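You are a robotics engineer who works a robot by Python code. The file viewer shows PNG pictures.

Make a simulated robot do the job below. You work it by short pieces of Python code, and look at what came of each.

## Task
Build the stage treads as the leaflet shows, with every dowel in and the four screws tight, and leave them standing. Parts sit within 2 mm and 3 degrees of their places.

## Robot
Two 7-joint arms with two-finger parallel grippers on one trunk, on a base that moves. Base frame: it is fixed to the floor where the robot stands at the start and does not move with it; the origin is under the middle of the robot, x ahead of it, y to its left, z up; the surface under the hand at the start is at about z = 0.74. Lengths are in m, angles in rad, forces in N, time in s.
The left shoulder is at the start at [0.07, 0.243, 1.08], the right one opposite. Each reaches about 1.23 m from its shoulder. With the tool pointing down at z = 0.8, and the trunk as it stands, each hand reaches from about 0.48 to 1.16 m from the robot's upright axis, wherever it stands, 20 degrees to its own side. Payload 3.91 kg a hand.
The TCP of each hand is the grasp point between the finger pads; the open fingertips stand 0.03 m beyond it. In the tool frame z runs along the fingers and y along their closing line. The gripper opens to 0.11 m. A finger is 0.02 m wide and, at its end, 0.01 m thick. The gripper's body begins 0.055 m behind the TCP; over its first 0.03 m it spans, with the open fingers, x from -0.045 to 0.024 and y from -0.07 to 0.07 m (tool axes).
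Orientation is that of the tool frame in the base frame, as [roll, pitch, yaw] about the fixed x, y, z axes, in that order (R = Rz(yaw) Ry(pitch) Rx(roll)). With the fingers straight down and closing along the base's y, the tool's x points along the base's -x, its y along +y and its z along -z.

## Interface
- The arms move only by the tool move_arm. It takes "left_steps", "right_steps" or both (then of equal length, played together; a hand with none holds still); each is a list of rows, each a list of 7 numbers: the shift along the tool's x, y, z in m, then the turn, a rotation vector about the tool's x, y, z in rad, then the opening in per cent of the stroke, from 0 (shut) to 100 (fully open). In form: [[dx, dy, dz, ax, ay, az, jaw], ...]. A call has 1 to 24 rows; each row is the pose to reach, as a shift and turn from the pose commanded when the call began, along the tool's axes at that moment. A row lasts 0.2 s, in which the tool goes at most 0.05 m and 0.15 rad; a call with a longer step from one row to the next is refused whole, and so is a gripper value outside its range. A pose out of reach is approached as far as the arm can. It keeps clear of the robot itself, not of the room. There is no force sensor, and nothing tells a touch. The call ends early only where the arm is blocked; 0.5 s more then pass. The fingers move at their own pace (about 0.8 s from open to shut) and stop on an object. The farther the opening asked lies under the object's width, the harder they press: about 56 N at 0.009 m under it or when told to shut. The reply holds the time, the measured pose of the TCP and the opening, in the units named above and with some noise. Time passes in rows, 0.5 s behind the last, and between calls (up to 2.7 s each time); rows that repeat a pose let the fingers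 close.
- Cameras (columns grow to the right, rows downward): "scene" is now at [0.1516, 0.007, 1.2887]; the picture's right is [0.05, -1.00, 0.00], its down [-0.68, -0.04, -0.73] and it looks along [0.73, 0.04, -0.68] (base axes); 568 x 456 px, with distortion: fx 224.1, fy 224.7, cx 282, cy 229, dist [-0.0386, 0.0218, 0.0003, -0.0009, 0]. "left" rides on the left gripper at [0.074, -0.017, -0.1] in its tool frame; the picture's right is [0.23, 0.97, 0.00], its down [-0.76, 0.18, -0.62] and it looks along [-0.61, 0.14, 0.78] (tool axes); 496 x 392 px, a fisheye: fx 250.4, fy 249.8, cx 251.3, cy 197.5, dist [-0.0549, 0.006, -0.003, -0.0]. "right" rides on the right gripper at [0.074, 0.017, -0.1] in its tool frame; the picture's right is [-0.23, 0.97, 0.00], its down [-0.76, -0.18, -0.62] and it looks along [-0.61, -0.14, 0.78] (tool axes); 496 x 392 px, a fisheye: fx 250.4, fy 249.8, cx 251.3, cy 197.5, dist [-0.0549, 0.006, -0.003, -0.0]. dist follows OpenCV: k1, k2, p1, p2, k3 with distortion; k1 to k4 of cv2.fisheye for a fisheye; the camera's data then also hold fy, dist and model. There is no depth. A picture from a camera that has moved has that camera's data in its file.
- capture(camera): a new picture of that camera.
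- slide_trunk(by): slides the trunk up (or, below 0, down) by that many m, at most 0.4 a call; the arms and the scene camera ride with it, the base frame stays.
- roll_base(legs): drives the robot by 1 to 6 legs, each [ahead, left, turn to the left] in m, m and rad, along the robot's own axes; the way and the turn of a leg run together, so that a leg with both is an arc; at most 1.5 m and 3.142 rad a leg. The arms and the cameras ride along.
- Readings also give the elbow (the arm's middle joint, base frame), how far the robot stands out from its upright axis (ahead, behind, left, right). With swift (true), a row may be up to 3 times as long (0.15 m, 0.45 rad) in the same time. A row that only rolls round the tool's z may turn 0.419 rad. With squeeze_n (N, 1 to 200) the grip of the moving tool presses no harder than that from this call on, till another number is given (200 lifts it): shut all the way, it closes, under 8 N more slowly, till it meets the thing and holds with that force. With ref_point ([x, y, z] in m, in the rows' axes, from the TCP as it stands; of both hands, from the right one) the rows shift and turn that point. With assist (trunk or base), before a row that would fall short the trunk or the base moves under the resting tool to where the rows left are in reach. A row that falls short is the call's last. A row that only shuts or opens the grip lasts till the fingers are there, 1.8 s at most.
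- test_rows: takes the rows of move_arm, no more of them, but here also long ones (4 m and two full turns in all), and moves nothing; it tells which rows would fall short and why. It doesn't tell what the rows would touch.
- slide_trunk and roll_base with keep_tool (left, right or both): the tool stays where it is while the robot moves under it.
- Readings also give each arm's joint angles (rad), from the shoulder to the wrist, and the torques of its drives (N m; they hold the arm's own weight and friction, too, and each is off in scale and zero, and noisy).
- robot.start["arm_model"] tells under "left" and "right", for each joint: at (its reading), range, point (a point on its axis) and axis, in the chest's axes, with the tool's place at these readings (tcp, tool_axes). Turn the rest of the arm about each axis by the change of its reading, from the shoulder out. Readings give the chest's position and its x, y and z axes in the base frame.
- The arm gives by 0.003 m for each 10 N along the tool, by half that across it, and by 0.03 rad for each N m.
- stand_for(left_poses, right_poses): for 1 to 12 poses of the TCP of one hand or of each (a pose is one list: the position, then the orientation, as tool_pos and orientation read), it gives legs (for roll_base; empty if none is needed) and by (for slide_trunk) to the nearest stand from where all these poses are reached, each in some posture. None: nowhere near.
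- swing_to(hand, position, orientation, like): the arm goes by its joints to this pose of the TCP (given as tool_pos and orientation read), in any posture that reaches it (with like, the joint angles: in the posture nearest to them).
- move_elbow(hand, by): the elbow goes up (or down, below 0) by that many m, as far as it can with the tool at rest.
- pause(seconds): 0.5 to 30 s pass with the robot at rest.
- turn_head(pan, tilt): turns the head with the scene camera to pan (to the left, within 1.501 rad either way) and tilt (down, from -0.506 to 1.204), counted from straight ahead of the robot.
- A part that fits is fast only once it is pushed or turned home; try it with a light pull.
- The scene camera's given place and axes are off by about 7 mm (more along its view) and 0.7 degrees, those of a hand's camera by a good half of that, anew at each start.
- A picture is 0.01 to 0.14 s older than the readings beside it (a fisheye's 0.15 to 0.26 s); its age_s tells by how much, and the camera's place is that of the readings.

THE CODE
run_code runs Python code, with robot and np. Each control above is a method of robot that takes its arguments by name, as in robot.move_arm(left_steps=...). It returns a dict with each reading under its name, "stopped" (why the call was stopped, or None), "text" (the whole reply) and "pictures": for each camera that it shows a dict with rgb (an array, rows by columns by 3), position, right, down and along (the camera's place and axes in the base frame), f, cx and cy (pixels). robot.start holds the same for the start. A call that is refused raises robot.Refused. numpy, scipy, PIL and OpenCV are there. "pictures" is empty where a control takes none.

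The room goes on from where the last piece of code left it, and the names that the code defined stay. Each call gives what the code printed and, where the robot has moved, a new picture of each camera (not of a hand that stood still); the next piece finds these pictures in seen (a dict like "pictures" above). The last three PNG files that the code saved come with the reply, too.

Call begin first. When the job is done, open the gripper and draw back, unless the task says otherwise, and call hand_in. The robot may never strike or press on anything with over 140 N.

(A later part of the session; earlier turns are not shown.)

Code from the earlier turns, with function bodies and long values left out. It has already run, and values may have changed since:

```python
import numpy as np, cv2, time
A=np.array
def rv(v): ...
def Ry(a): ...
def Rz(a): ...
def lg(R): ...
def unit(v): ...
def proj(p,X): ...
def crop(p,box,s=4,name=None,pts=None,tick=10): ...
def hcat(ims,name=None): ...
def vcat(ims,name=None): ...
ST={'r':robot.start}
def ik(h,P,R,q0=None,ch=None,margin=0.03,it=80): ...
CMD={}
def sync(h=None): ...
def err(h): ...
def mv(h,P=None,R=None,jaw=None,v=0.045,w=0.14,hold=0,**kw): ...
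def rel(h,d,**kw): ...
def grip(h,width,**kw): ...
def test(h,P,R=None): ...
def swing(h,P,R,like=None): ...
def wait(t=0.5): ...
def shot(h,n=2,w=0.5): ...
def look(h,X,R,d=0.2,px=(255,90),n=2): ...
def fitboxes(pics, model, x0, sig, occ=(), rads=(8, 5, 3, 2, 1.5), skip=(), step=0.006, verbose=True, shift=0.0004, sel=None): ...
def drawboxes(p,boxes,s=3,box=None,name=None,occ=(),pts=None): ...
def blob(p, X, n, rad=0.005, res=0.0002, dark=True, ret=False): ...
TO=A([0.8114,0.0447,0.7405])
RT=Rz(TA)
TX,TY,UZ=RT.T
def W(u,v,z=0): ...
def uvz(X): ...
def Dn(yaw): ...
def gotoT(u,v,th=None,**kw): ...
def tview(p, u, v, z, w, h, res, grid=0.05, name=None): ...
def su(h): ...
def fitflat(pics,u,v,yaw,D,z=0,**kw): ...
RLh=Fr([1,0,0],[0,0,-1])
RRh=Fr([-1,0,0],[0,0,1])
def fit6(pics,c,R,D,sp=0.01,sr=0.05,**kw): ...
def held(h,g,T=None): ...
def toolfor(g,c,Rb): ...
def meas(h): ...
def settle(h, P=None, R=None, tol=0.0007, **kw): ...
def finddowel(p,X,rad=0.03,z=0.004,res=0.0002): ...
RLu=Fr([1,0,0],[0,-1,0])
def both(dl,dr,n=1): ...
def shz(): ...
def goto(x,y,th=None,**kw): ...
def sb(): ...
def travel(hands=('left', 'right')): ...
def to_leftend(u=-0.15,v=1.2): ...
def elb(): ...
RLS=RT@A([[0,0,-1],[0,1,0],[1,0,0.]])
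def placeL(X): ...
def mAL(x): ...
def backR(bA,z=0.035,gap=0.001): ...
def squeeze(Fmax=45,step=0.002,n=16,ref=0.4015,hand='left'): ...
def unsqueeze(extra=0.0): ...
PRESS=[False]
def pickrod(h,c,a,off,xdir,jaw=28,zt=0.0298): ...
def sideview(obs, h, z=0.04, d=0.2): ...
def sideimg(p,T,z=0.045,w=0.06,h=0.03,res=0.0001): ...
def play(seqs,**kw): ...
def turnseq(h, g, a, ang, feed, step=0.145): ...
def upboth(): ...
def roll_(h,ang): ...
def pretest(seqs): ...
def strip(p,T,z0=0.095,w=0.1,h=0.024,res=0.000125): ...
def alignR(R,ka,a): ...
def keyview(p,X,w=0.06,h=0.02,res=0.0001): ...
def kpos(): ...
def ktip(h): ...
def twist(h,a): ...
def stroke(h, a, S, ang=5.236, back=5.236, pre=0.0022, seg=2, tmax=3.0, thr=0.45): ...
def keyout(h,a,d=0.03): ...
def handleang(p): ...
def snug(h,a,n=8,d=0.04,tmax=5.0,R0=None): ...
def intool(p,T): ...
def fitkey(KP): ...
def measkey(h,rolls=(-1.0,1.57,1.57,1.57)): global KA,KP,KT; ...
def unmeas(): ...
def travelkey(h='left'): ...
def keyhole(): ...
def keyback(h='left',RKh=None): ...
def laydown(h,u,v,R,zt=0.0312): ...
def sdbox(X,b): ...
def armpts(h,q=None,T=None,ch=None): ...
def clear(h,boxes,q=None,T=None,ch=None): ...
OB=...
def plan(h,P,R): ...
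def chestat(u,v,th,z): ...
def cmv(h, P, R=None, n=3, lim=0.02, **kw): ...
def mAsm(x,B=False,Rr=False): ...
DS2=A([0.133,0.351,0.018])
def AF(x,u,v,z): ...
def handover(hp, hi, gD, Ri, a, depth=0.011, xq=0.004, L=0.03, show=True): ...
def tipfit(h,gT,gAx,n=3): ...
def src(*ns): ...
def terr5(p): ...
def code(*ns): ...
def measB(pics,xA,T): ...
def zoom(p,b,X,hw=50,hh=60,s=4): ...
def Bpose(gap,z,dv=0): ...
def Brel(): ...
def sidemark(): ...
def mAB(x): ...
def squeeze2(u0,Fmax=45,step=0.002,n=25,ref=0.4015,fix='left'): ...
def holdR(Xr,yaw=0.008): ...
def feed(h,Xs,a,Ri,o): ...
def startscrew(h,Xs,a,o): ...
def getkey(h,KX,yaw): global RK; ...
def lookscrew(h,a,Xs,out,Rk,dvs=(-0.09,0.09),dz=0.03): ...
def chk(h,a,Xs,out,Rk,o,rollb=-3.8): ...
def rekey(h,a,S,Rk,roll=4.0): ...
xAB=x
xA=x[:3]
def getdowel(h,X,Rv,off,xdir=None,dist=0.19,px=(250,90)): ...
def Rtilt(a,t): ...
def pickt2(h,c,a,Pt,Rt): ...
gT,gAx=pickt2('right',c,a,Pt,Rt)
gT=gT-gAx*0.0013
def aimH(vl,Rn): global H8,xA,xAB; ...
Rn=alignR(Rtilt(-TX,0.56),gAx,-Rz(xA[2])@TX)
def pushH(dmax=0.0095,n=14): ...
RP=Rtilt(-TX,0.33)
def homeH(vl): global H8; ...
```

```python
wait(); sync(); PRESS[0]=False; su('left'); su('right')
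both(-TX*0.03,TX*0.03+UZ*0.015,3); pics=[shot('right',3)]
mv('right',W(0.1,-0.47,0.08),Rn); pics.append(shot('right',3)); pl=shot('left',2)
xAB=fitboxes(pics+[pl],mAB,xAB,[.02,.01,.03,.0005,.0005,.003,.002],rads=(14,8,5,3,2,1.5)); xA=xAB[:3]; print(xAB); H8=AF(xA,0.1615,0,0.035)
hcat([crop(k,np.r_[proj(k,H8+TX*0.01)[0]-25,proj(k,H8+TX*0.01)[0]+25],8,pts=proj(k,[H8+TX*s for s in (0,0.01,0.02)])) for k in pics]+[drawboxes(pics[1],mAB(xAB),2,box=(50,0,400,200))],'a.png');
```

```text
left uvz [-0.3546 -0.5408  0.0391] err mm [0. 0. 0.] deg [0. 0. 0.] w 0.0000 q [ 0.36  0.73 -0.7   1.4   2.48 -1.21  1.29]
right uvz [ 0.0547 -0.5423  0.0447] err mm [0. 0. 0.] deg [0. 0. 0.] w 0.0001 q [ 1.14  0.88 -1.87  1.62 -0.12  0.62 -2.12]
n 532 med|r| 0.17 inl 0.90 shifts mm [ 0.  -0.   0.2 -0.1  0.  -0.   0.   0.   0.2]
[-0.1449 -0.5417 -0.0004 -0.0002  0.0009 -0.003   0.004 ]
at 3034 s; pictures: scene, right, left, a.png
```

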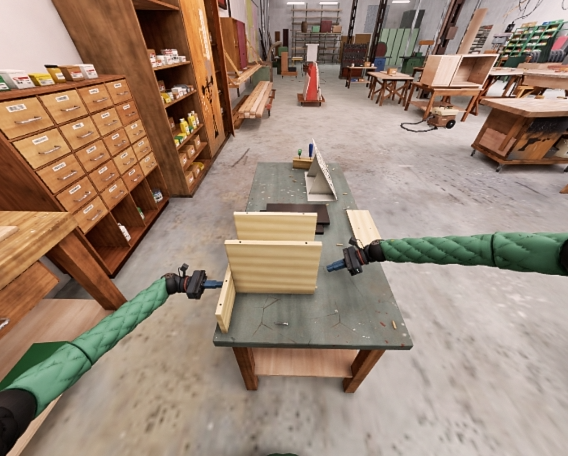

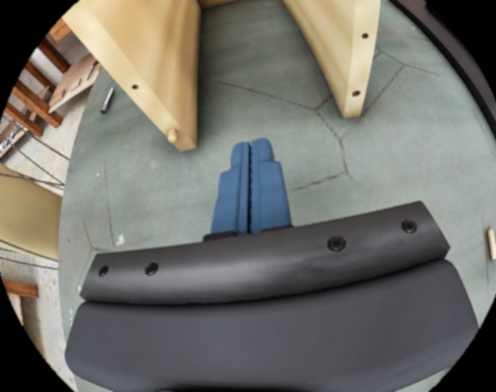

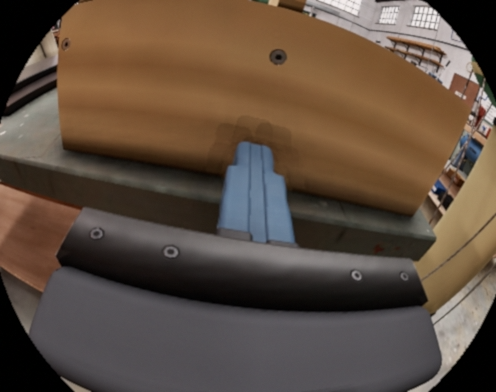

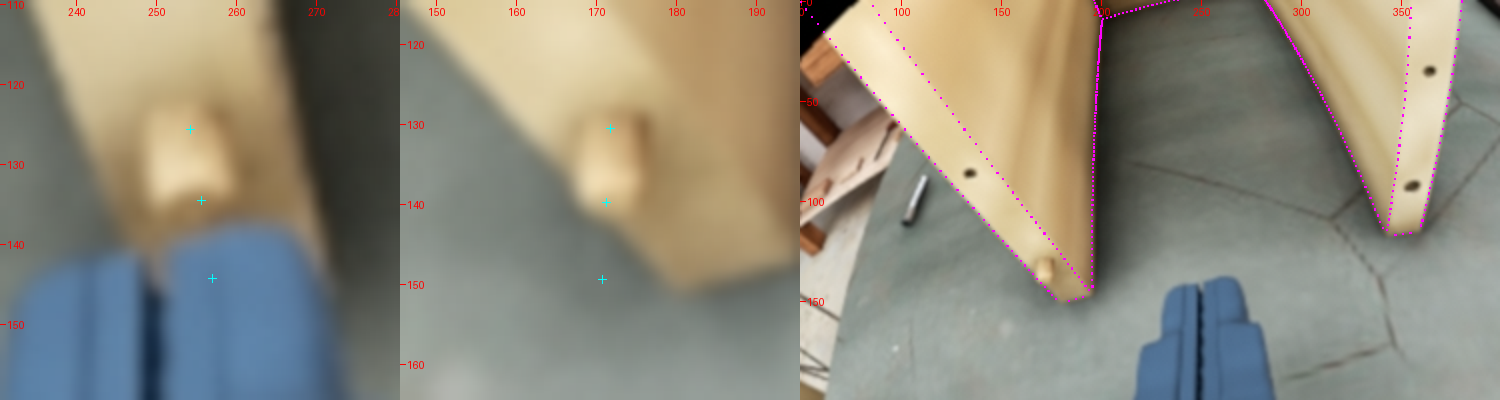

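```python
OB['A'],OB['L'],OB['B']=mAsm(xA,B=True)
mv('right',W(0.17,-0.42,0.14),Rn,jaw=100); mv('left',W(-0.41,-0.42,0.06))
gotoT(-0.1,-1.11,np.pi/2,keep_tool='both'); sb()
Rw=Rtilt(-TX,1.1); p=look('right',W(0.17,-0.26,0.004),Rw,0.18,(250,110),3); su('right')
c,a,d=finddowel(p,W(0.17,-0.26)); a=a*np.sign(-a@TX); print(uvz(c),a@RT,d)
def tiltpose(c,a,t=0.56,s0=0.007):
    Rt=Rtilt(a,t); Pt=c-a*0.015+a*s0; Pt[2]=TO[2]+0.0003; return Pt-Rt@A([-0.01,0,0.03]),Rt
Pt,Rt=tiltpose(c,a); print(uvz(Pt)); plan('right',Pt,Rt); print(clear('right',OB,T=(Pt,Rt))); tview(p,0.19,-0.26,0.004,0.2,0.12,0.0003,0.02,'a.png');
```

```text
base uv [-0.103 -1.106] th 1.583 shz 1.316
right uvz [ 0.2173 -0.2619  0.0604] err mm [-1.1  0.6  1.9] deg [-0.18  0.18  0.1 ] w 0.1093 q [ 1.53  0.79 -2.2   1.38 -0.86  0.73 -1.4 ]
[ 0.1708 -0.2599  0.004 ] [-1.     -0.0056  0.    ] [0.0308 0.0093]
[ 0.1989 -0.2597  0.0247]
q [ 1.15  0.79 -1.78  1.13 -0.39  0.96 -1.93] e 0.0000 {'upper': ('table', 0.356), 'fore': ('P1', 0.066), 'wrist': ('P1', 0.028), 'body': ('P1', -0.002), 'cam': ('P1', 0.106)}
{'upper': ('A', 0.409), 'fore': ('P1', 0.134), 'wrist': ('P1', 0.028), 'body': ('P1', -0.002), 'cam': ('P1', 0.106)}
at 3042 s; pictures: scene, right, left, a.png
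```

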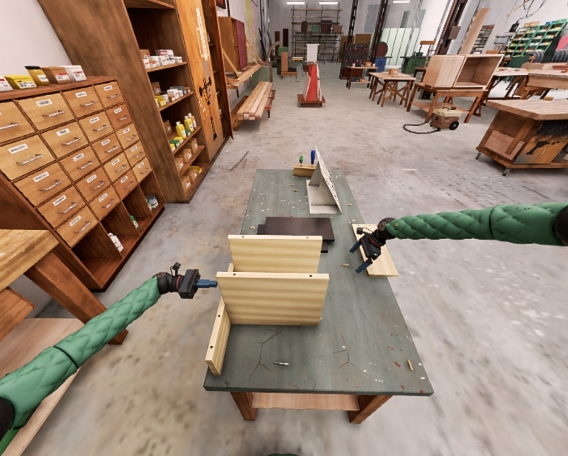

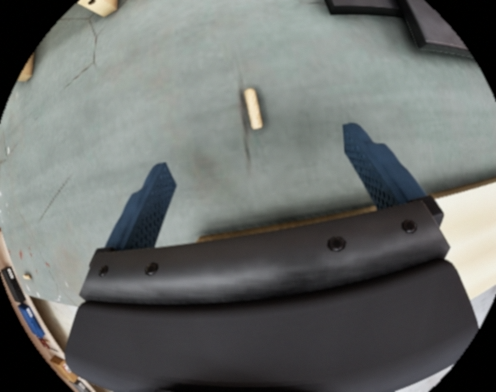

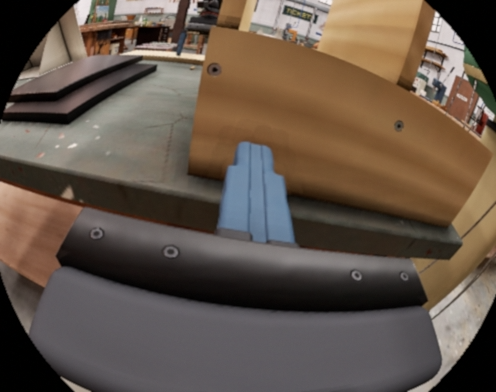

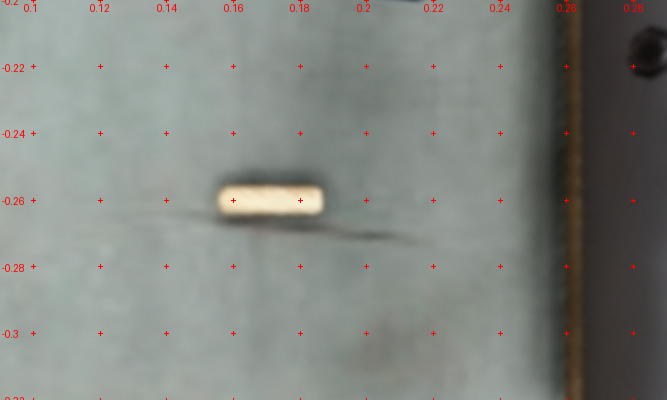

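```python
g=pickrod('right',c,a,0.0,TX); laydown('right',0.17,-0.47,Dn(np.pi))
mv('right',None,None,jaw=100); p=look('right',W(0.17,-0.47,0.004),Rw,0.18,(250,110),3)
c,a,d=finddowel(p,W(0.17,-0.47)); a=a*np.sign(-a@TX); print(uvz(c),a@RT,d)
Pt,Rt=tiltpose(c,a); print(clear('right',OB,T=(Pt,Rt))); mv('right',Pt+UZ*0.05,Rt,jaw=28)
gT,gAx=pickt2('right',c,a,Pt,Rt); t,ax,im=tipfit('right',gT,gAx); im.save('a.png'); su('right')
```

```text
right uvz [ 0.1717 -0.2587  0.0297] err mm [ 0.8  1.2 -0.1] deg [ 0.15 -0.23 -0.06] w 0.0057 q [ 1.51  0.64 -2.18  1.41 -1.53  0.91  2.37]
held [-0.001   0.0001  0.0259] w 0.0057
[ 0.17   -0.4685  0.004 ] [-1.     0.001  0.   ] [0.0306 0.009 ]
{'upper': ('table', 0.469), 'fore': ('table', 0.152), 'wrist': ('table', 0.046), 'body': ('table', 0.016), 'cam': ('table', 0.123)}
recheck [ 1.7 -1.2  0. ]
right uvz [ 0.1983 -0.4679  0.0246] err mm [ 1.5  1.8 -0.5] deg [ 0.2 -0.1  0.2] w 0.0060 q [ 0.99  1.11 -1.7   1.69 -0.58  0.69 -1.87]
[ 0.0052 -0.001   0.048 ] [0.532  0.0036 0.8467]
rod n [19] med 0.14 d mm [-0.76 -1.14  0.  ] dr -0.11 shift [-0. -0. -0.]
tip [ 0.0045 -0.0011  0.0476] [0.5319 0.0012 0.8468]
right uvz [ 0.1975 -0.4661  0.0837] err mm [ 0.6  3.5 -1.4] deg [ 0.2 -0.1  0.2] w 0.0060 q [ 1.07  1.17 -1.71  1.78 -0.62  0.7  -1.77]
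at 3080 s; pictures: scene, right, left, a.png
```

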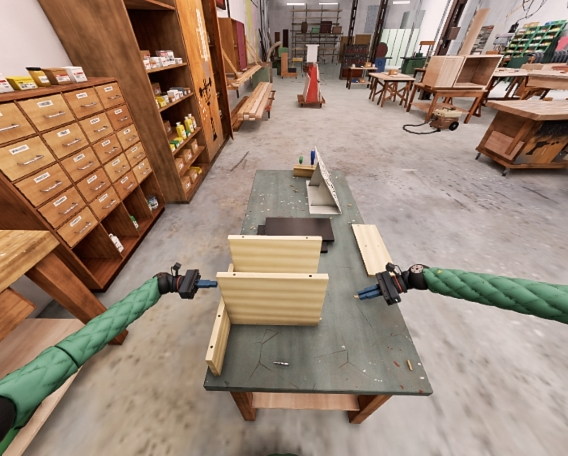

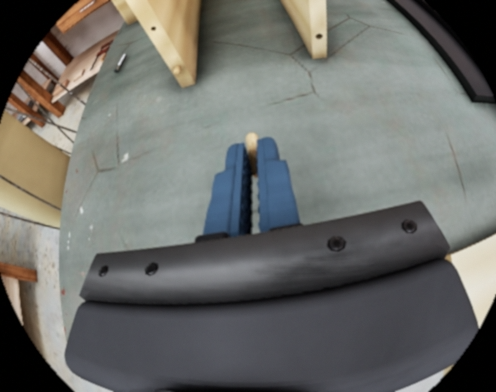

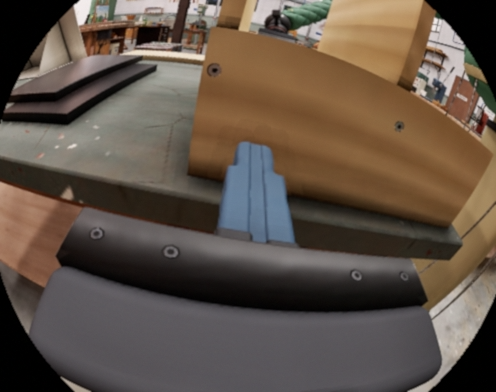

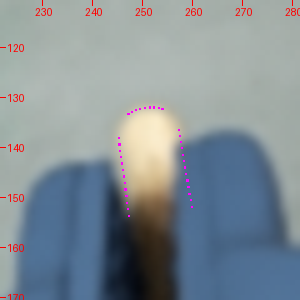

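```python
gT=gT-gAx*0.001; gT[1]=-0.0009
Rn=alignR(Rtilt(-TX,0.56),gAx,-Rz(xA[2])@TX); aimH(0.162,Rn); import shutil; shutil.copy('a.png','b.png'); pushH()
```

```text
n 706 med|r| 0.15 inl 0.86 shifts mm [ 0.1 -0.2 -0.1  0.1 -0.6  0.1 -0.   0.4 -0.  -0.1  0.4 -0.5]
[-0.1445 -0.5422 -0.0003  0.0001  0.0005 -0.0019  0.0057]
[array([0. , 0.5, 0.5]), array([ 0. , -0.1,  1.3]), array([-0. ,  1.3,  0.9])] [array([-0. ,  0.1, 63.6]), array([ 0. , -0.4, 64.2]), array([-0. ,  0.9, 63.9])]
[ 6.3  3.1 -0.4]
[ 6.6  0.5 -0.1]
[ 6.8  0.5 -0.5]
right uvz [ 0.0661 -0.3796  0.0574] err mm [ 1.6  2.1 -0.5] deg [ 0.2  -0.04 -0.27] w 0.0060 q [ 1.11  0.9  -1.73  1.63 -0.65  0.61 -1.65]
left uvz [-0.3549 -0.3812  0.0388] err mm [-0.5 -1.1 -1.2] deg [ 0.16 -0.01 -0.11] w 0.0000 q [ 0.4   0.69 -0.7   1.33  2.46 -1.25  1.31]
tip [ 4.2 -2.5 -1.2] err [ 1.1  0.3 -2.5] left 0.0
tip [ 1.7 -1.3 -0.4] err [ 0.8  2.  -1.5] left 0.0
tip [ 0.5 -2.1 -0.4] err [ 1.8  1.7 -1.6] left 0.0
tip [-1.9 -1.6 -0.3] err [ 0.3  1.4 -1.5] left 0.0
tip [-2.7 -2.1 -1.3] err [ 2.5  1.4 -1.3] left -0.0
tip [-4.2 -1.7 -1.2] err [ 3.   1.1 -1.2] left -0.0
tip [-5.1 -0.7 -2.6] err [ 3.7  3.1 -3. ] left -0.0
tip [-8.3 -2.1 -2.2] err [ 2.7  0.8 -2.7] left 0.1
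tip [-8.8 -1.8 -1.2] err [ 4.1  1.  -1.8] left 0.0
tip [-9.5 -1.9 -0.8] err [ 5.1  1.1 -1.2] left -0.1
tip [-10.8  -1.6  -1.1] err [ 6.1  1.7 -2.2] left -0.2
at 3106 s; pictures: scene, right, left, b.png, a.png
```

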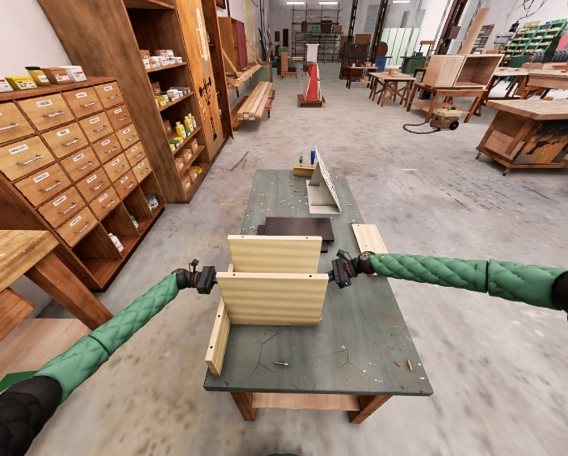

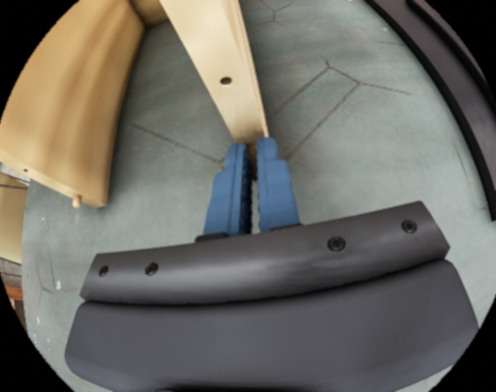

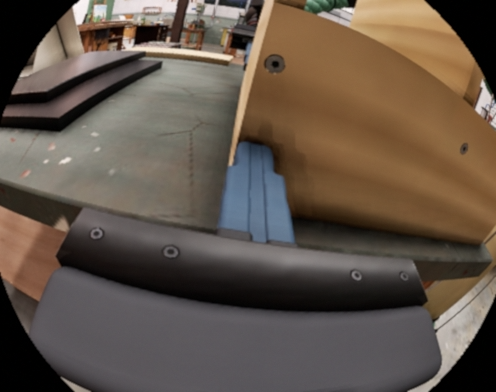

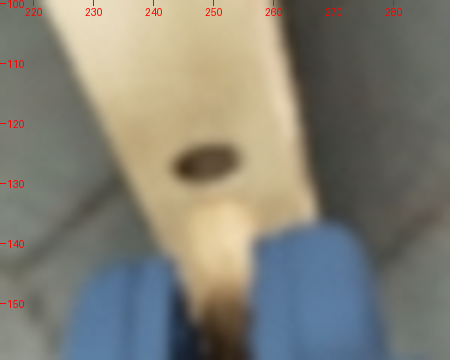

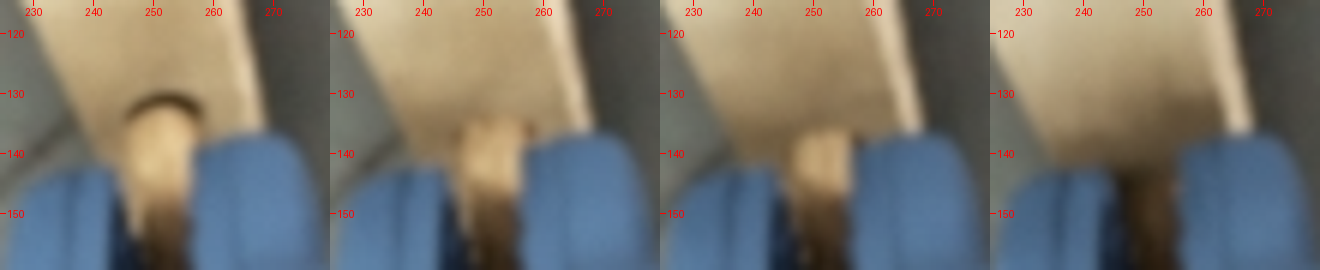

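```python
H8=H8+RT@A([0,-0.0015,-0.001])
def homeH(vl):
    global H8
    unsqueeze(); PRESS[0]=False; grip('right',0.025); rel('right',TX*0.03,v=0.008); grip('right',0)
    ul=uvz(meas('left')[0])[0]
    mv('right',H8+TX*0.04+UZ*0.002-RP@A([0,0,0.03]),RP); p=shot('right',2)
    settle('right',H8+TX*0.025-RP@A([0,0,0.03]),RP); su('right')
    squeeze2(ul,Fmax=41,step=0.0025,n=24,ref=0.03+0.341+0.03*np.cos(0.33)+0.004*np.tan(0.33))
    unsqueeze(); PRESS[0]=False; rel('right',TX*0.03+UZ*0.015,v=0.01); q=shot('right',3)
    hcat([crop(k,np.r_[proj(k,H8+TX*0.01)[0]-25,proj(k,H8+TX*0.01)[0]+25],8,pts=proj(k,[H8+TX*s for s in (0,0.01,0.02)])) for k in (p,q)],'a.png')
homeH(0.162)
```

```text
right uvz [ 0.0703 -0.3814  0.045 ] err mm [-0.2 -1.   0.4] deg [-0.03 -0.1   0.03] w 0.0000 q [ 0.92  0.88 -1.52  1.54 -0.43  0.75 -1.91]
gap 22.5 F 2 u -0.0 | gap 21.5 F 2 u -0.0 | gap 21.1 F 1 u -0.1 | gap 20.5 F 4 u -0.5 | gap 20.2 F 4 u -0.7 | gap 18.6 F 7 u -0.8 | gap 17.4 F 10 u -1.0 | gap 16.5 F 10 u -1.0 | gap 14.8 F 12 u -1.6 | gap 14.0 F 14 u -1.9 | gap 10.9 F 21 u -1.9 | gap 11.8 F 26 u -2.2 | gap 9.6 F 28 u -1.9 | gap 9.0 F 32 u -2.0 | gap 6.9 F 37 u -1.8 | gap 6.9 F 42 u -2.1 | 
left uvz [-0.3571 -0.3806  0.0405] err mm [-19.4  -0.5   0.5] deg [0.1  0.13 0.18] w 0.0000 q [ 0.41  0.7  -0.71  1.33  2.47 -1.25  1.3 ]
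right uvz [ 0.0514 -0.3777  0.0493] err mm [20.9  2.8  4.7] deg [ 0.41 -0.85 -0.65] w 0.0000 q [ 0.92  0.87 -1.53  1.55 -0.44  0.71 -1.88]
at 3135 s; pictures: scene, right, left, a.png
```

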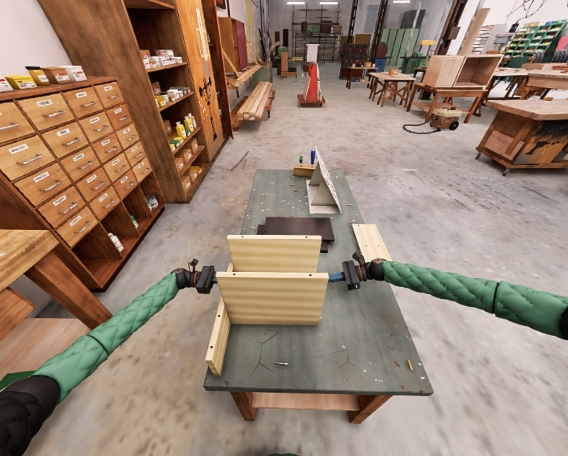

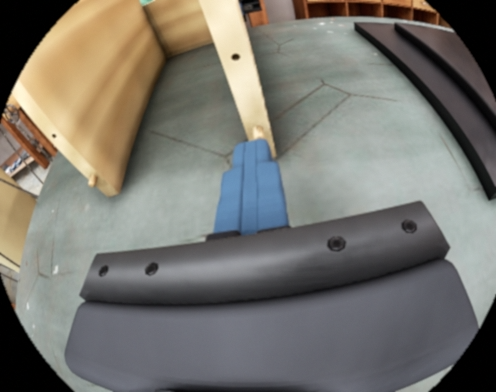

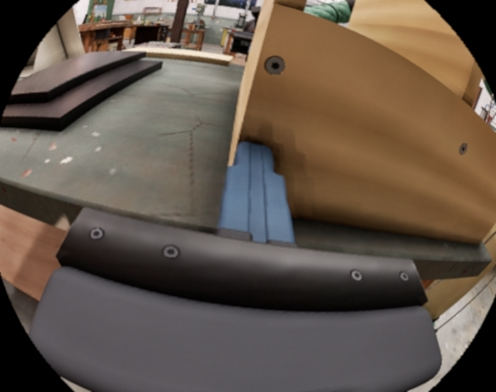

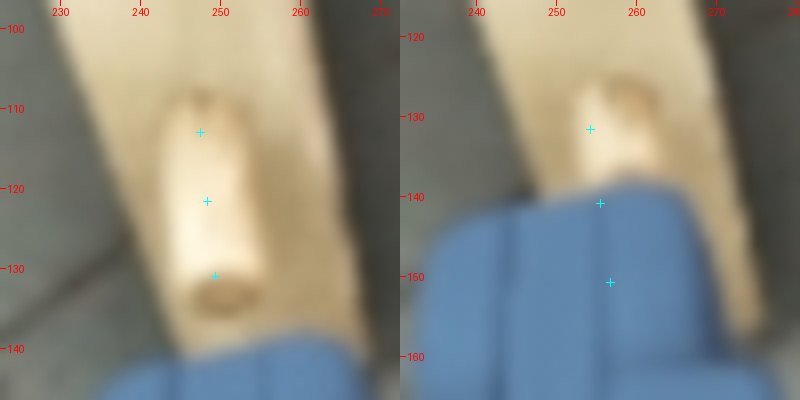

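```python
mv('right',W(0.13,-0.46,0.075),Rn); k8=shot('right',3)
mv('left',W(-0.42,-0.42,0.08)); l8=shot('left',2)
xAB=fitboxes([k8,l8],mAB,xAB,[.005,.005,.02,.0005,.0005,.003,.002]); xA=xAB[:3]; print(xAB); OB['A'],OB['L'],OB['B']=mAsm(xA,B=True)
hcat([crop(k8,np.r_[proj(k8,X)[0]-20,proj(k8,X)[0]+20],8,pts=proj(k8,[X+TX*s for s in (0,0.01)])) for X in (AF(xA,0.1615,0,0.035),AF(xA,0.1615,0.162,0.035))],'a.png')
mv('left',W(-0.46,-0.48,0.22),RLh); mv('left',W(-0.35,-0.52,0.42),Dn(np.pi/2),jaw=100)
mv('right',W(0.3,-0.42,0.2),RRh,jaw=55); su('right')
gotoT(0.22,-1.1,np.pi/2,keep_tool='both'); sb(); su('right'); su('left')
print(test('right',W(0.47,-0.216,0.1),RRh),test('right',W(0.386,-0.216,0.0105),RRh))
```

```text
n 471 med|r| 0.33 inl 0.84 shifts mm [ 0.1  0.2  0.1 -0.1 -0.2 -0.7]
[-0.1461 -0.5416  0.0113 -0.      0.0003 -0.0014  0.0072]
right uvz [ 0.2986 -0.4208  0.2002] err mm [-1.4 -0.8  0.2] deg [ 0.17 -0.13 -0.21] w 0.0608 q [ 0.14  0.67 -0.    1.57 -0.9   1.55 -3.01]
base uv [ 0.222 -1.094] th 1.593 shz 1.315
right uvz [ 0.2992 -0.4202  0.2001] err mm [0. 0. 0.] deg [0. 0. 0.] w 0.0608 q [ 0.2   0.41 -0.3   1.81 -1.22  1.19 -2.84]
left uvz [-0.3489 -0.5219  0.4209] err mm [0. 0. 0.] deg [0. 0. 0.] w 0.1101 q [ 0.9   1.5  -0.79  2.06  1.58 -1.68  0.52]
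right hand would fall short: row 1 (row 1: joint 7 at its end (1 is at the shoulder); short by 0.08 m and 0.0 rad; another posture of the arm reaches the last pose; with assist the robot looks for a place from which the rows are in reach) right hand would fall short: row 1 (row 1: joint 7 at its end (1 is at the shoulder); short by 0.143 m and 0.0 rad; another posture of the arm reaches the last pose; with assist the robot looks for a place from which the rows are in reach)
at 3157 s; pictures: scene, right, left, a.png
```

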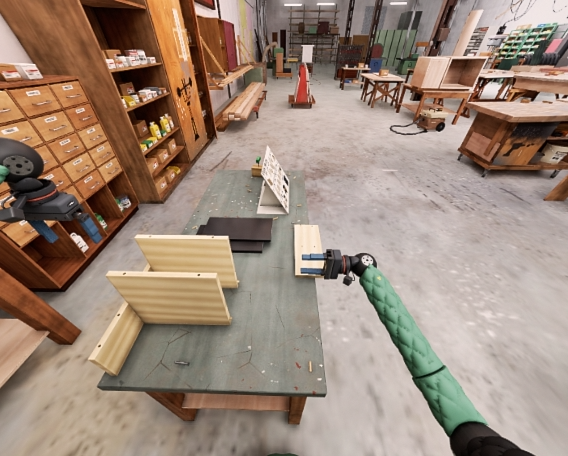

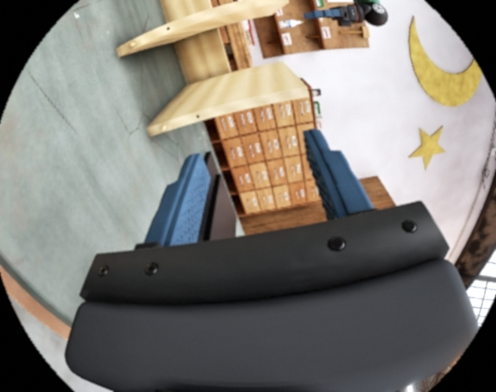

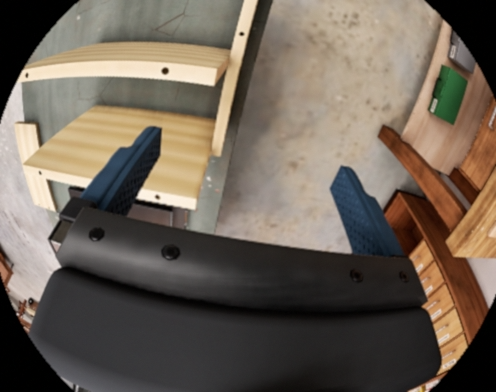

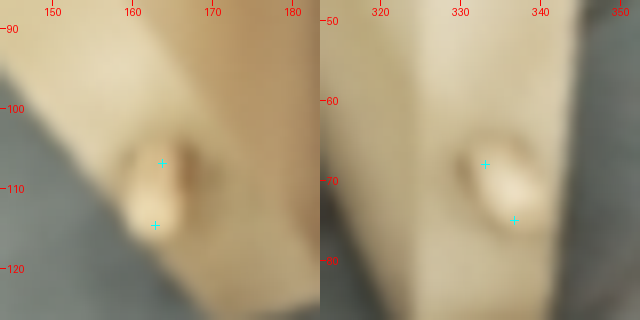

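```python
print(test('right',W(0.45,-0.55,0.35),RRh@Rz(0.5)))
mv('right',W(0.45,-0.55,0.35),RRh@Rz(0.5)); su('right')
qn,e=ik('right',W(0.5,-0.5,0.35),RRh,q0=[0.35,1.02,-0.6,2.05,2.48,-0.63,0.14]); print(qn,e)
swing('right',W(0.5,-0.5,0.35),RRh,like=qn); su('right'); elb()
print(test('right',W(0.47,-0.216,0.1),RRh),test('right',W(0.386,-0.216,0.0105),RRh))
```

```text
every row is in reach
right uvz [ 0.4556 -0.5521  0.3475] err mm [ 5.6 -2.1 -2.5] deg [ 0.11 -0.16 -0.07] w 0.0608 q [-0.03  0.74 -0.01  2.18 -0.94  1.15 -2.21]
[ 0.2311  1.1435 -0.4411  2.0212  2.6729 -0.9607  0.0312] 6.715108716602229e-07
right uvz [ 0.5005 -0.5004  0.3498] err mm [0. 0. 0.] deg [0. 0. 0.] w 0.0608 q [ 0.21  1.17 -0.43  2.05  2.7  -0.94  0.  ]
elbows [-0.56 -0.98  0.56] [ 0.96 -0.93  0.36] [0.644, 0.27, 0.865, 0.832]
every row is in reach every row is in reach
at 3166 s; pictures: scene, right
```

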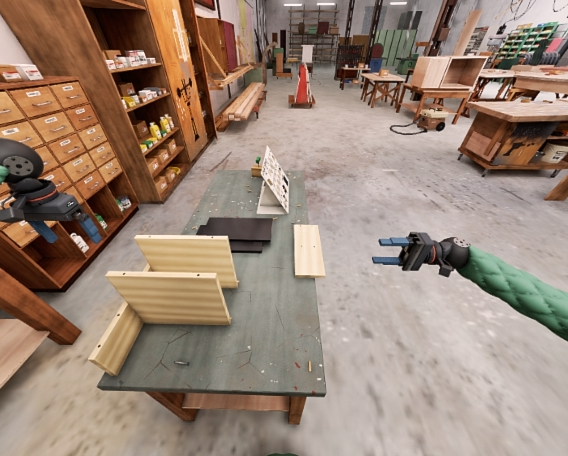

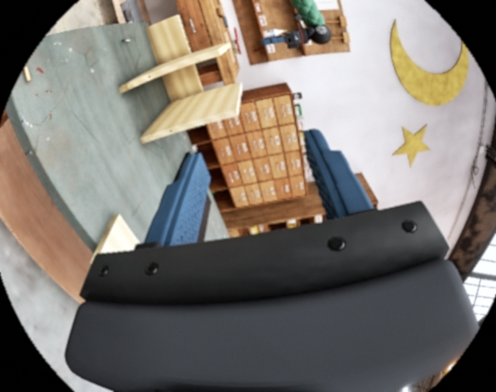

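```python
mv('right',W(0.36,-0.2,0.2),RT@Ry(-0.9)@RT.T@RRh); a1=shot('right',3)
mv('right',W(0.47,-0.216,0.1),RRh); a2=shot('right',3)
settle('right',W(0.45,-0.216,0.0105),RRh); a3=shot('right',3)
x,bx=fitflat([a1,a2,a3],0.3254,-0.1487,0,DS2); bP=bx[0]; c,R,D=bP
HP=[c+R@A([-0.0665+z,0.1755-y,0.009]) for y in (0.009,0.171) for z in (0.035,0.098)]
print([((blob(a1,X,UZ,0.0045)-c)@R).round(4) for X in HP])
vcat([drawboxes(a1,bx,2,pts=A(HP)),drawboxes(a3,bx,2)],'a.png');
```

```text
n 366 med|r| 0.19 inl 0.79 shifts mm [-0.6  0.1  0.2  0.5 -0.1 -0.7  0.1  0.  -0.6]
flat [ 0.3269 -0.1477  0.0018]
[array([-0.0275,  0.1732,  0.009 ]), array([0.0298, 0.1697, 0.009 ]), array([-0.0316,  0.0045,  0.009 ]), array([0.0316, 0.0043, 0.009 ])]
at 3175 s; pictures: scene, right, a.png
```

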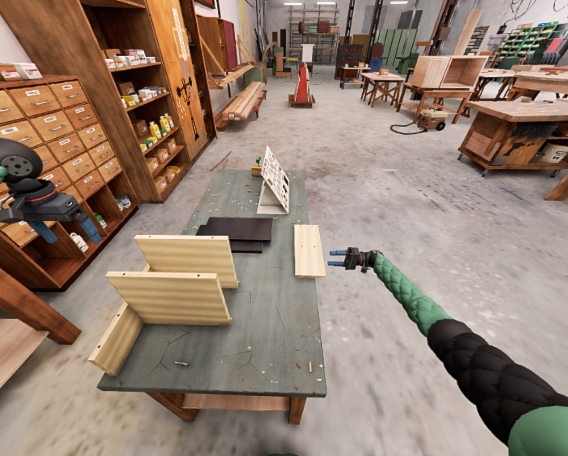

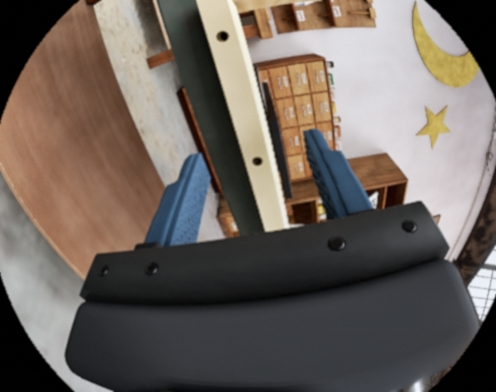

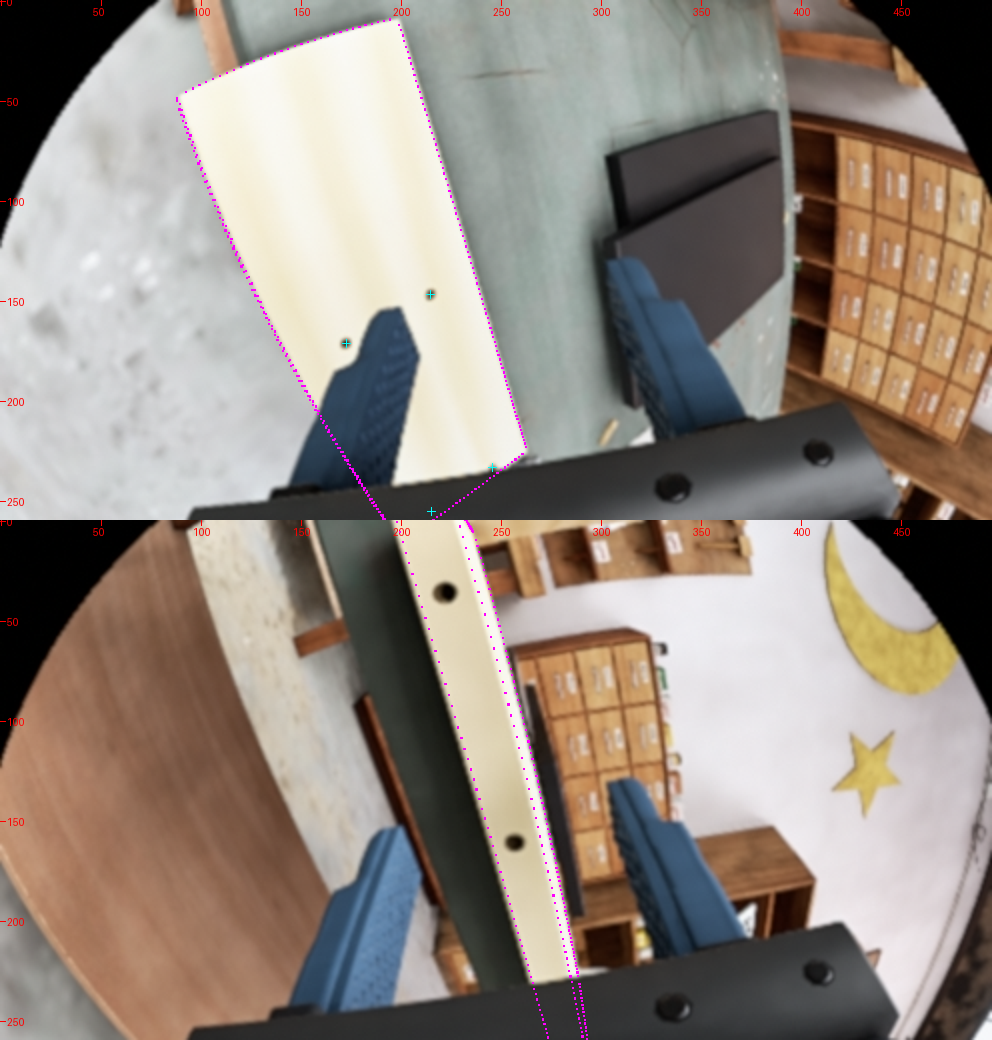

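```python
TH=[c+R@A([0.0665,-0.1755+y,0]) for y in (0.034,0.130)]
print([((blob(a3,X,TX,0.0045)-c)@R).round(4) for X in TH])
Rg=Rz(0.0018)@RRh; mv('right',W(0.3845,-0.2165,0.0098),Rg,v=0.015,hold=1); su('right')
grip('right',0); su('right'); assert 0.016<ST['r']['right_gripper_width']<0.02
T=meas('right'); gP=(T[1].T@(bP[0]-T[0]),T[1].T@bP[1],DS2)
rel('right',UZ*0.02,v=0.005); rel('right',UZ*0.06,v=0.012); su('right')
mv('right',W(0.35,-0.4,0.2),v=0.025); mv('right',W(0.2,-0.55,0.2),Dn(np.pi/2),w=0.08,v=0.02); su('right')
mv('left',W(-0.12,-0.62,0.4),Dn(0)); mv('left',W(-0.0,-0.66,0.33),RT@Ry(-0.7)@RT.T@Dn(0)); su('left'); print(clear('left',OB))
wait(); T=meas('right'); b1=shot('left',3); b2=shot('right',3)
b=fit6([b1,b2],*held('right',gP,T),sp=0.004,sr=0.02); vcat([drawboxes(b1,[b],2),drawboxes(b2,[b],2)],'a.png');
```

```text
[array([ 0.0665, -0.1409, -0.0008]), array([ 0.0665, -0.0456, -0.0007])]
right uvz [ 0.3841 -0.2151  0.0109] err mm [-0.4  1.4  1.1] deg [-0.    0.1  -0.09] w 0.0608 q [ 0.65  0.39 -0.66  0.83  2.32 -1.39 -0.3 ]
right uvz [ 0.3854 -0.2165  0.011 ] err mm [0.9 0.  1.2] deg [-0.4  -0.36 -0.03] w 0.0180 q [ 0.65  0.39 -0.67  0.84  2.32 -1.38 -0.29]
right uvz [ 0.3861 -0.2158  0.0922] err mm [1.6 0.7 2.4] deg [-0.11 -0.24  0.03] w 0.0180 q [ 0.64  0.48 -0.66  1.05  2.33 -1.3  -0.16]
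right uvz [ 0.1999 -0.5511  0.2015] err mm [-0.1 -1.1  1.5] deg [ 0.34  0.38 -0.04] w 0.0180 q [ 1.03  0.54 -1.39  2.16  1.11 -1.72  1.56]
left uvz [ 0.002  -0.6583  0.329 ] err mm [ 2.   1.7 -1. ] deg [-0.07  0.29 -0.05] w 0.1101 q [ 0.62  1.34 -0.82  2.52  1.66 -1.01 -0.59]
{'upper': ('L', 0.366), 'fore': ('A', 0.18), 'wrist': ('A', 0.134), 'body': ('A', 0.082), 'cam': ('A', 0.126)}
n 218 med|r| 0.13 inl 0.98 shifts mm [-0.   0.  -0.1  0.   0.   0.1]
fit6 uvz [ 0.2046 -0.4818  0.1429] d mm [ 2.6  0.7 -0.4] deg [-0.02 -4.2  -0.27]
at 3193 s; pictures: scene, right, left, a.png
```

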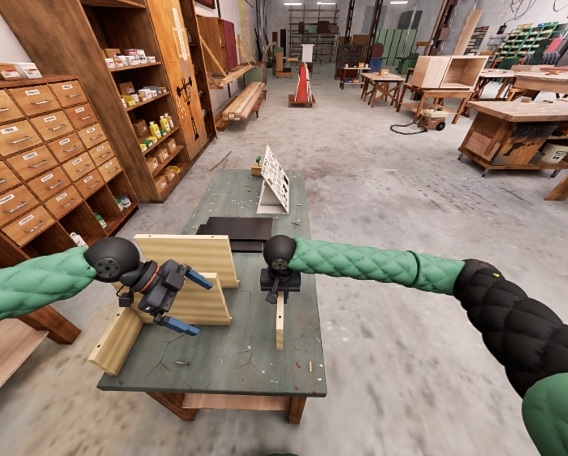

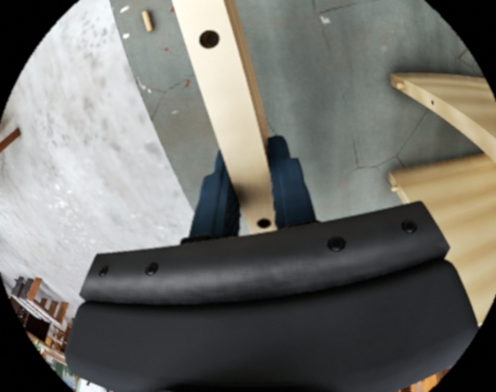

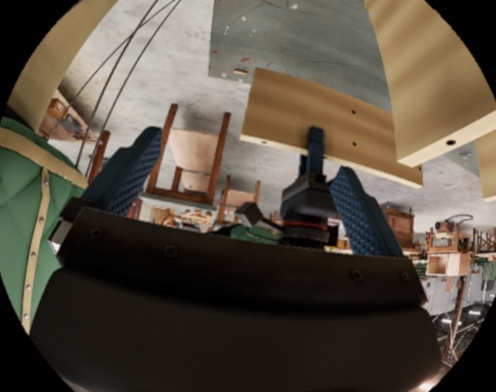

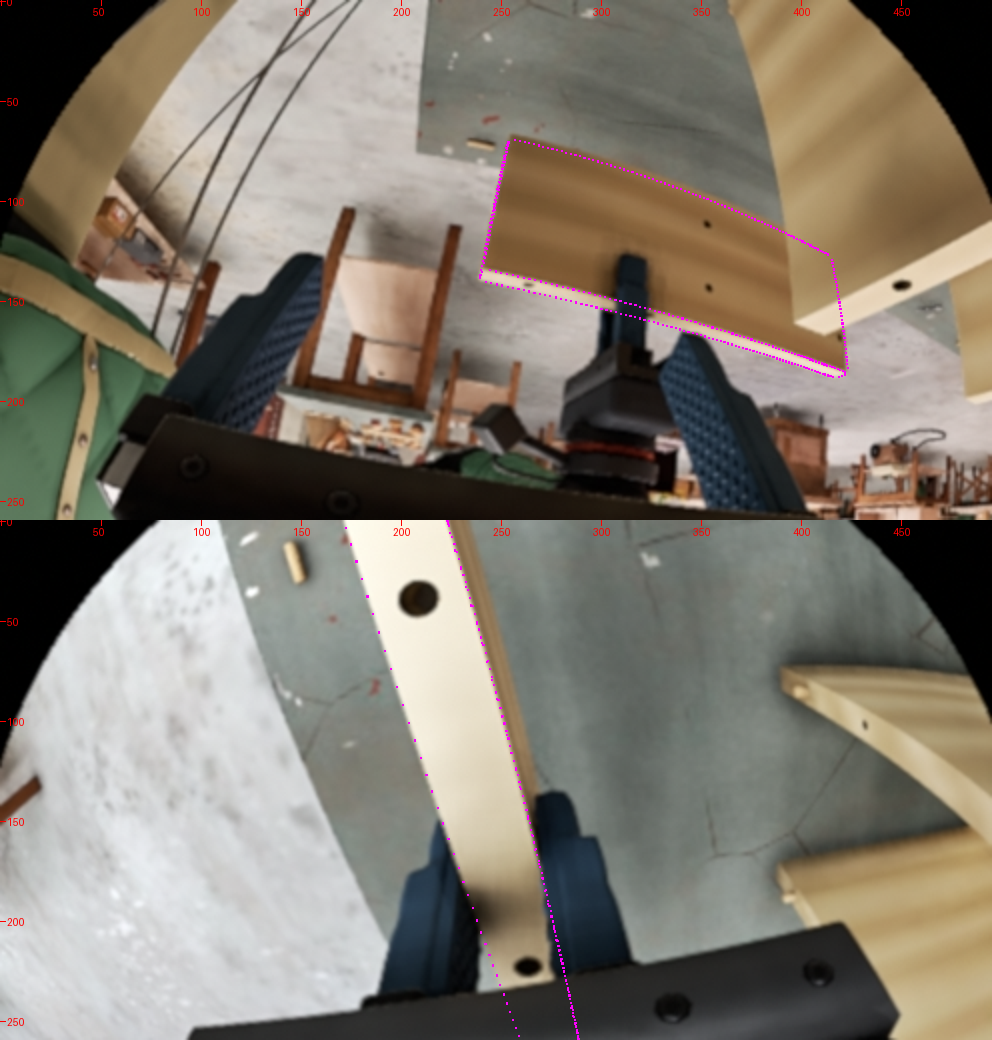

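```python
b0=held('right',gP,T)
b=fit6([b1,b2],*b0,sp=0.002,sr=0.005,rads=(2.5,2,1.5),occ=mAsm(xA,B=True))
def holesP(b):
    c,R,D=b; return [c+R@A([-0.0665+z,0.1755-y,0.009]) for y in (0.009,0.171) for z in (0.035,0.098)],[c+R@A([0.0665,-0.1755+y,0]) for y in (0.0346,0.130)]
for bb in (b0,b):
    HPs,THs=holesP(bb); print([((blob(b1,X,TX,0.004)-X)@RT*1000).round(1) for X in HPs[2:]],[((blob(b2,X,UZ,0.0045)-X)@RT*1000).round(1) for X in THs])
print(RT.T@b[1]); vcat([drawboxes(b1,[b],3,box=(200,40,460,210)),drawboxes(b2,[b],2)],'a.png');
```

```text
n 236 med|r| 0.23 inl 0.95 shifts mm [ 0.1  0.  -0.  -0.2 -0.  -0. ]
fit6 uvz [ 0.2006 -0.4819  0.1421] d mm [-1.5  0.6 -1.2] deg [ 0.03 -0.24 -0.19]
[array([ 0. , -0.1, -0.8]), array([-0. ,  0. , -0.9])] [array([-3., -1.,  0.]), array([-4.2, -0.9,  0. ])]
[array([-0. , -1.6,  1.4]), array([ 0. , -1.6,  1.2])] [array([-0.6, -1.5,  0. ]), array([-2.1, -0.3,  0. ])]
[[ 0.0006 -0.0051 -1.    ]
 [-0.0044  1.     -0.0051]
 [ 1.      0.0044  0.0006]]
at 3193 s; pictures: a.png
```

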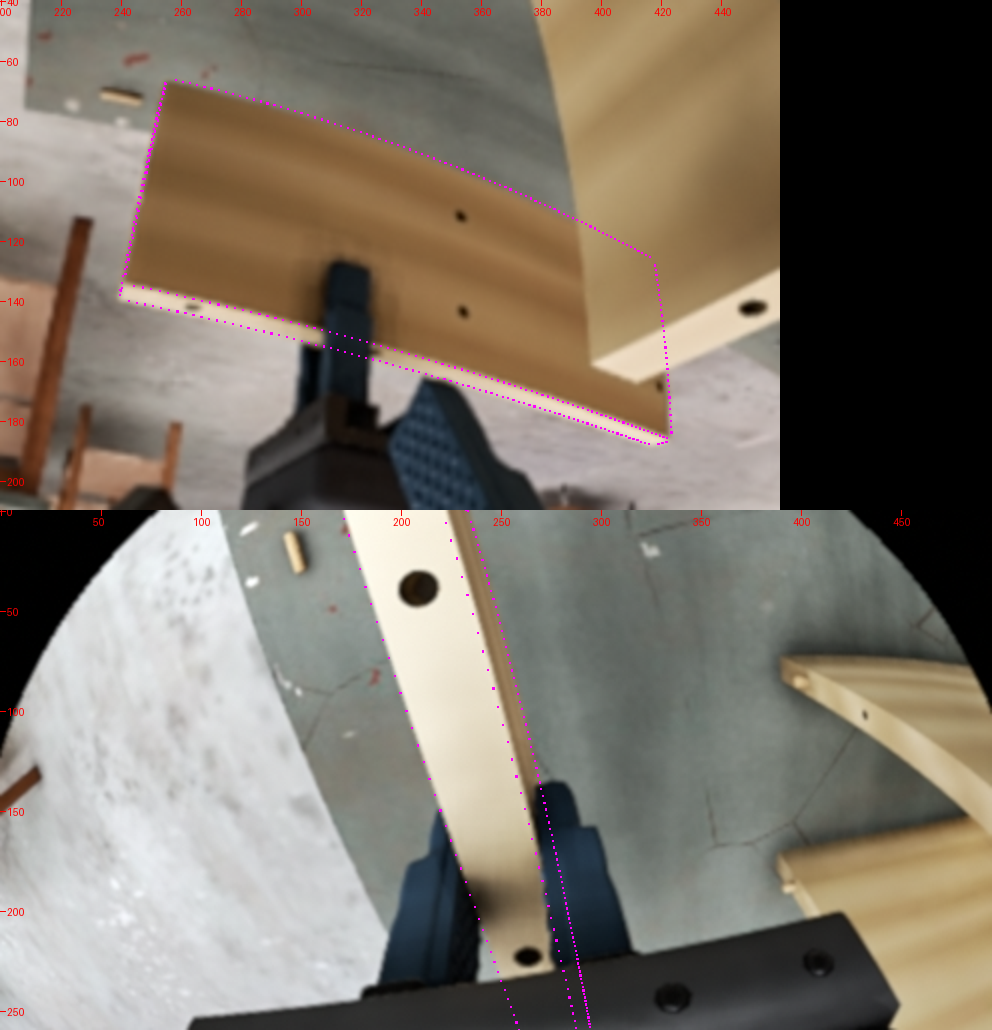

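```python
gP=(T[1].T@(b[0]-T[0]),T[1].T@b[1],DS2); print(gP[0],gP[1].round(4))
n_=A([0,np.sign(gP[1][1,2]),0]); e0=unit(gP[1][:,0]*[1,0,1]); gP=(A([gP[0][0],-0.0006,gP[0][2]]),np.c_[e0,np.cross(n_,e0),n_],DS2)
mv('left',W(-0.2,-0.66,0.36),Dn(0)); gotoT(-0.08,-1.25,np.pi/2,keep_tool='both'); sb()
def Ppose(gap,z,dv=0): return toolfor(gP,AF(xA,0.1705+gap,-0.0045+dv,0.0665+z),Rz(xA[2])@RLS)
mv('right',*Ppose(0.08,0.04),v=0.02); settle('right',*Ppose(0.03,0.006),v=0.01); su('right'); print(clear('right',OB))
Rl=Rz(0.35)@Rtilt(TX,0.6)
mv('left',W(-0.25,-0.70,0.3),Dn(np.pi/2),jaw=0); print(test('left',W(-0.2,-0.7,0.22),Rl)); plan('left',W(-0.12,-0.66,0.12),Rl)
```

```text
[-0.0695 -0.0007  0.0596] [[ 0.0012 -1.      0.0035]
 [-0.0027  0.0035  1.    ]
 [-1.     -0.0012 -0.0027]]
base uv [-0.075 -1.252] th 1.570 shz 1.314
right uvz [ 0.0551 -0.613   0.1329] err mm [0.5 0.3 0.7] deg [ 0.18 -0.09 -0.  ] w 0.0180 q [ 1.    0.76 -1.37  2.01  1.1  -1.56  1.21]
{'upper': ('table', 0.32), 'fore': ('A', 0.045), 'wrist': ('A', 0.028), 'body': ('A', 0.02), 'cam': ('A', 0.119)}
every row is in reach
q [ 0.44  0.8  -0.97  2.09  1.05 -0.69  2.84] e 0.0000 {'upper': ('L', 0.379), 'fore': ('L', 0.052), 'wrist': ('L', 0.051), 'body': ('A', 0.052), 'cam': ('A', 0.084)}
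at 3213 s; pictures: scene, right, left
```

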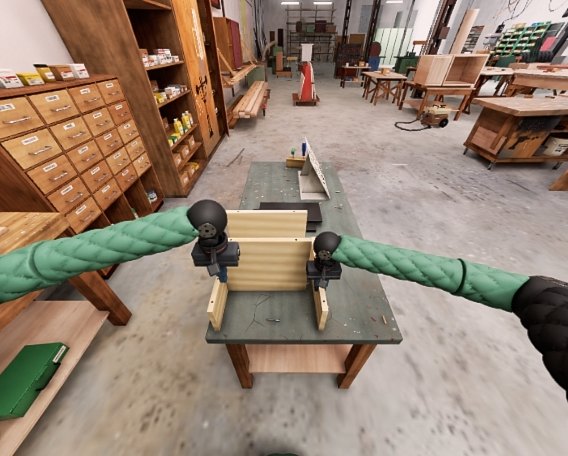

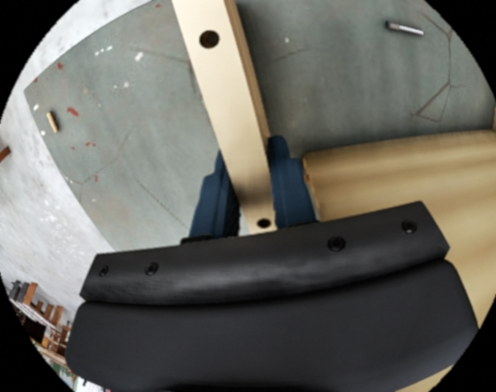

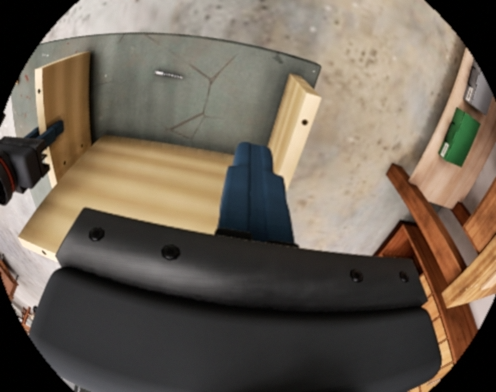

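```python
OB['RH']=(CMD['right'][0]+UZ*0.15,RT,A([0.16,0.12,0.2])); OB['P1']=held('right',gP)
Rq=Rz(0.4)@RT@Ry(-0.7)@RT.T@Dn(0)
cmv('left',W(-0.15,-0.68,0.2),Rq,n=2); cmv('left',W(-0.11,-0.66,0.14),n=1); c1=shot('left',3)
cmv('left',W(-0.13,-0.68,0.22),n=1); cmv('left',W(-0.12,-0.66,0.35),Dn(0),n=2); mv('left',W(-0.07,-0.45,0.35),jaw=100); cmv('left',W(-0.05,-0.45,0.33),RT@Ry(-0.15)@RT.T@Dn(0),n=1); c2=shot('left',3)
T=meas('right'); c3=shot('right',3)
def measP(pics,xAB,T,sa=(.003,.003,.01)):
    c,R,D=held('right',gP,T)
    m=lambda x: mAB(np.r_[x[:3],xAB[3:]*[1,1,1,0]])+[(c+RT@x[3:6],rv(RT@x[6:])@R,D)]
    x=fitboxes(pics,m,np.r_[xAB[:3],np.zeros(6)],list(sa)+[.001,.002,.002,.006,.002,.003],rads=(3,2.5,2,1.5)); b=m(x); Hs=holesP(b[3])[0]
    for X,vl in ((Hs[2],0),(Hs[0],0.162)): print('hole at',vl,'rel mm',((X-AF(x[:3],0.1615,vl,0.035))@RT*1000).round(1))
    print('xA',x[:3],'P d',(x[3:6]*1000).round(1),'tilt deg',np.degrees(lg(b[3][1]@(Rz(x[2])@RLS).T)@RT).round(2)); return x[:3],b
x,b=measP([c1,c2,c3],xAB,T); Hs=holesP(b[3])[0]
print([((blob(c1,X,TX,0.004)-X)@RT*1000).round(1) for X in Hs[2:]])
DW=[AF(x,0.1615+s,vl,0.035) for vl in (0,0.162) for s in (0,0.01)]
vcat([drawboxes(c1,b,3,box=(130,20,430,220),pts=A(Hs)),drawboxes(c2,b,3,box=(100,20,400,220),pts=A(Hs+DW))],'a.png');
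```

```text
left clear {'body': ('A', 0.061)} q [ 0.91  0.94 -1.35  2.28  0.97 -0.87  0.16]
left clear {'body': ('A', 0.041), 'cam': ('L', 0.068)} q [ 0.87  0.83 -1.39  2.16  0.88 -0.84  0.16]
left clear {'body': ('A', 0.063)} q [ 0.93  0.9  -1.33  2.29  0.96 -0.92  0.2 ]
left clear {'body': ('RH', 0.056)} q [ 1.4   0.65 -1.44  2.18  1.46 -1.67 -0.06]
left clear {'body': ('RH', 0.032)} q [ 1.36  0.46 -1.39  1.65  1.44 -1.53 -0.4 ]
n 577 med|r| 0.27 inl 0.83 shifts mm [ 0.1  0.1  0.2 -0.1 -0.5 -0.2 -0.   0.4  0.3]
hole at 0 rel mm [30.6 -1.6  6.2]
hole at 0.162 rel mm [31.2 -1.6  5.2]
xA [-0.1455 -0.5418  0.016 ] P d [-0.4 -1.1  0.5] tilt deg [-0.37 -0.08 -0.21]
[array([ -0. , -11.4,   5.5]), array([ 0. , -0.4,  0.6])]
at 3226 s; pictures: scene, left, a.png
```

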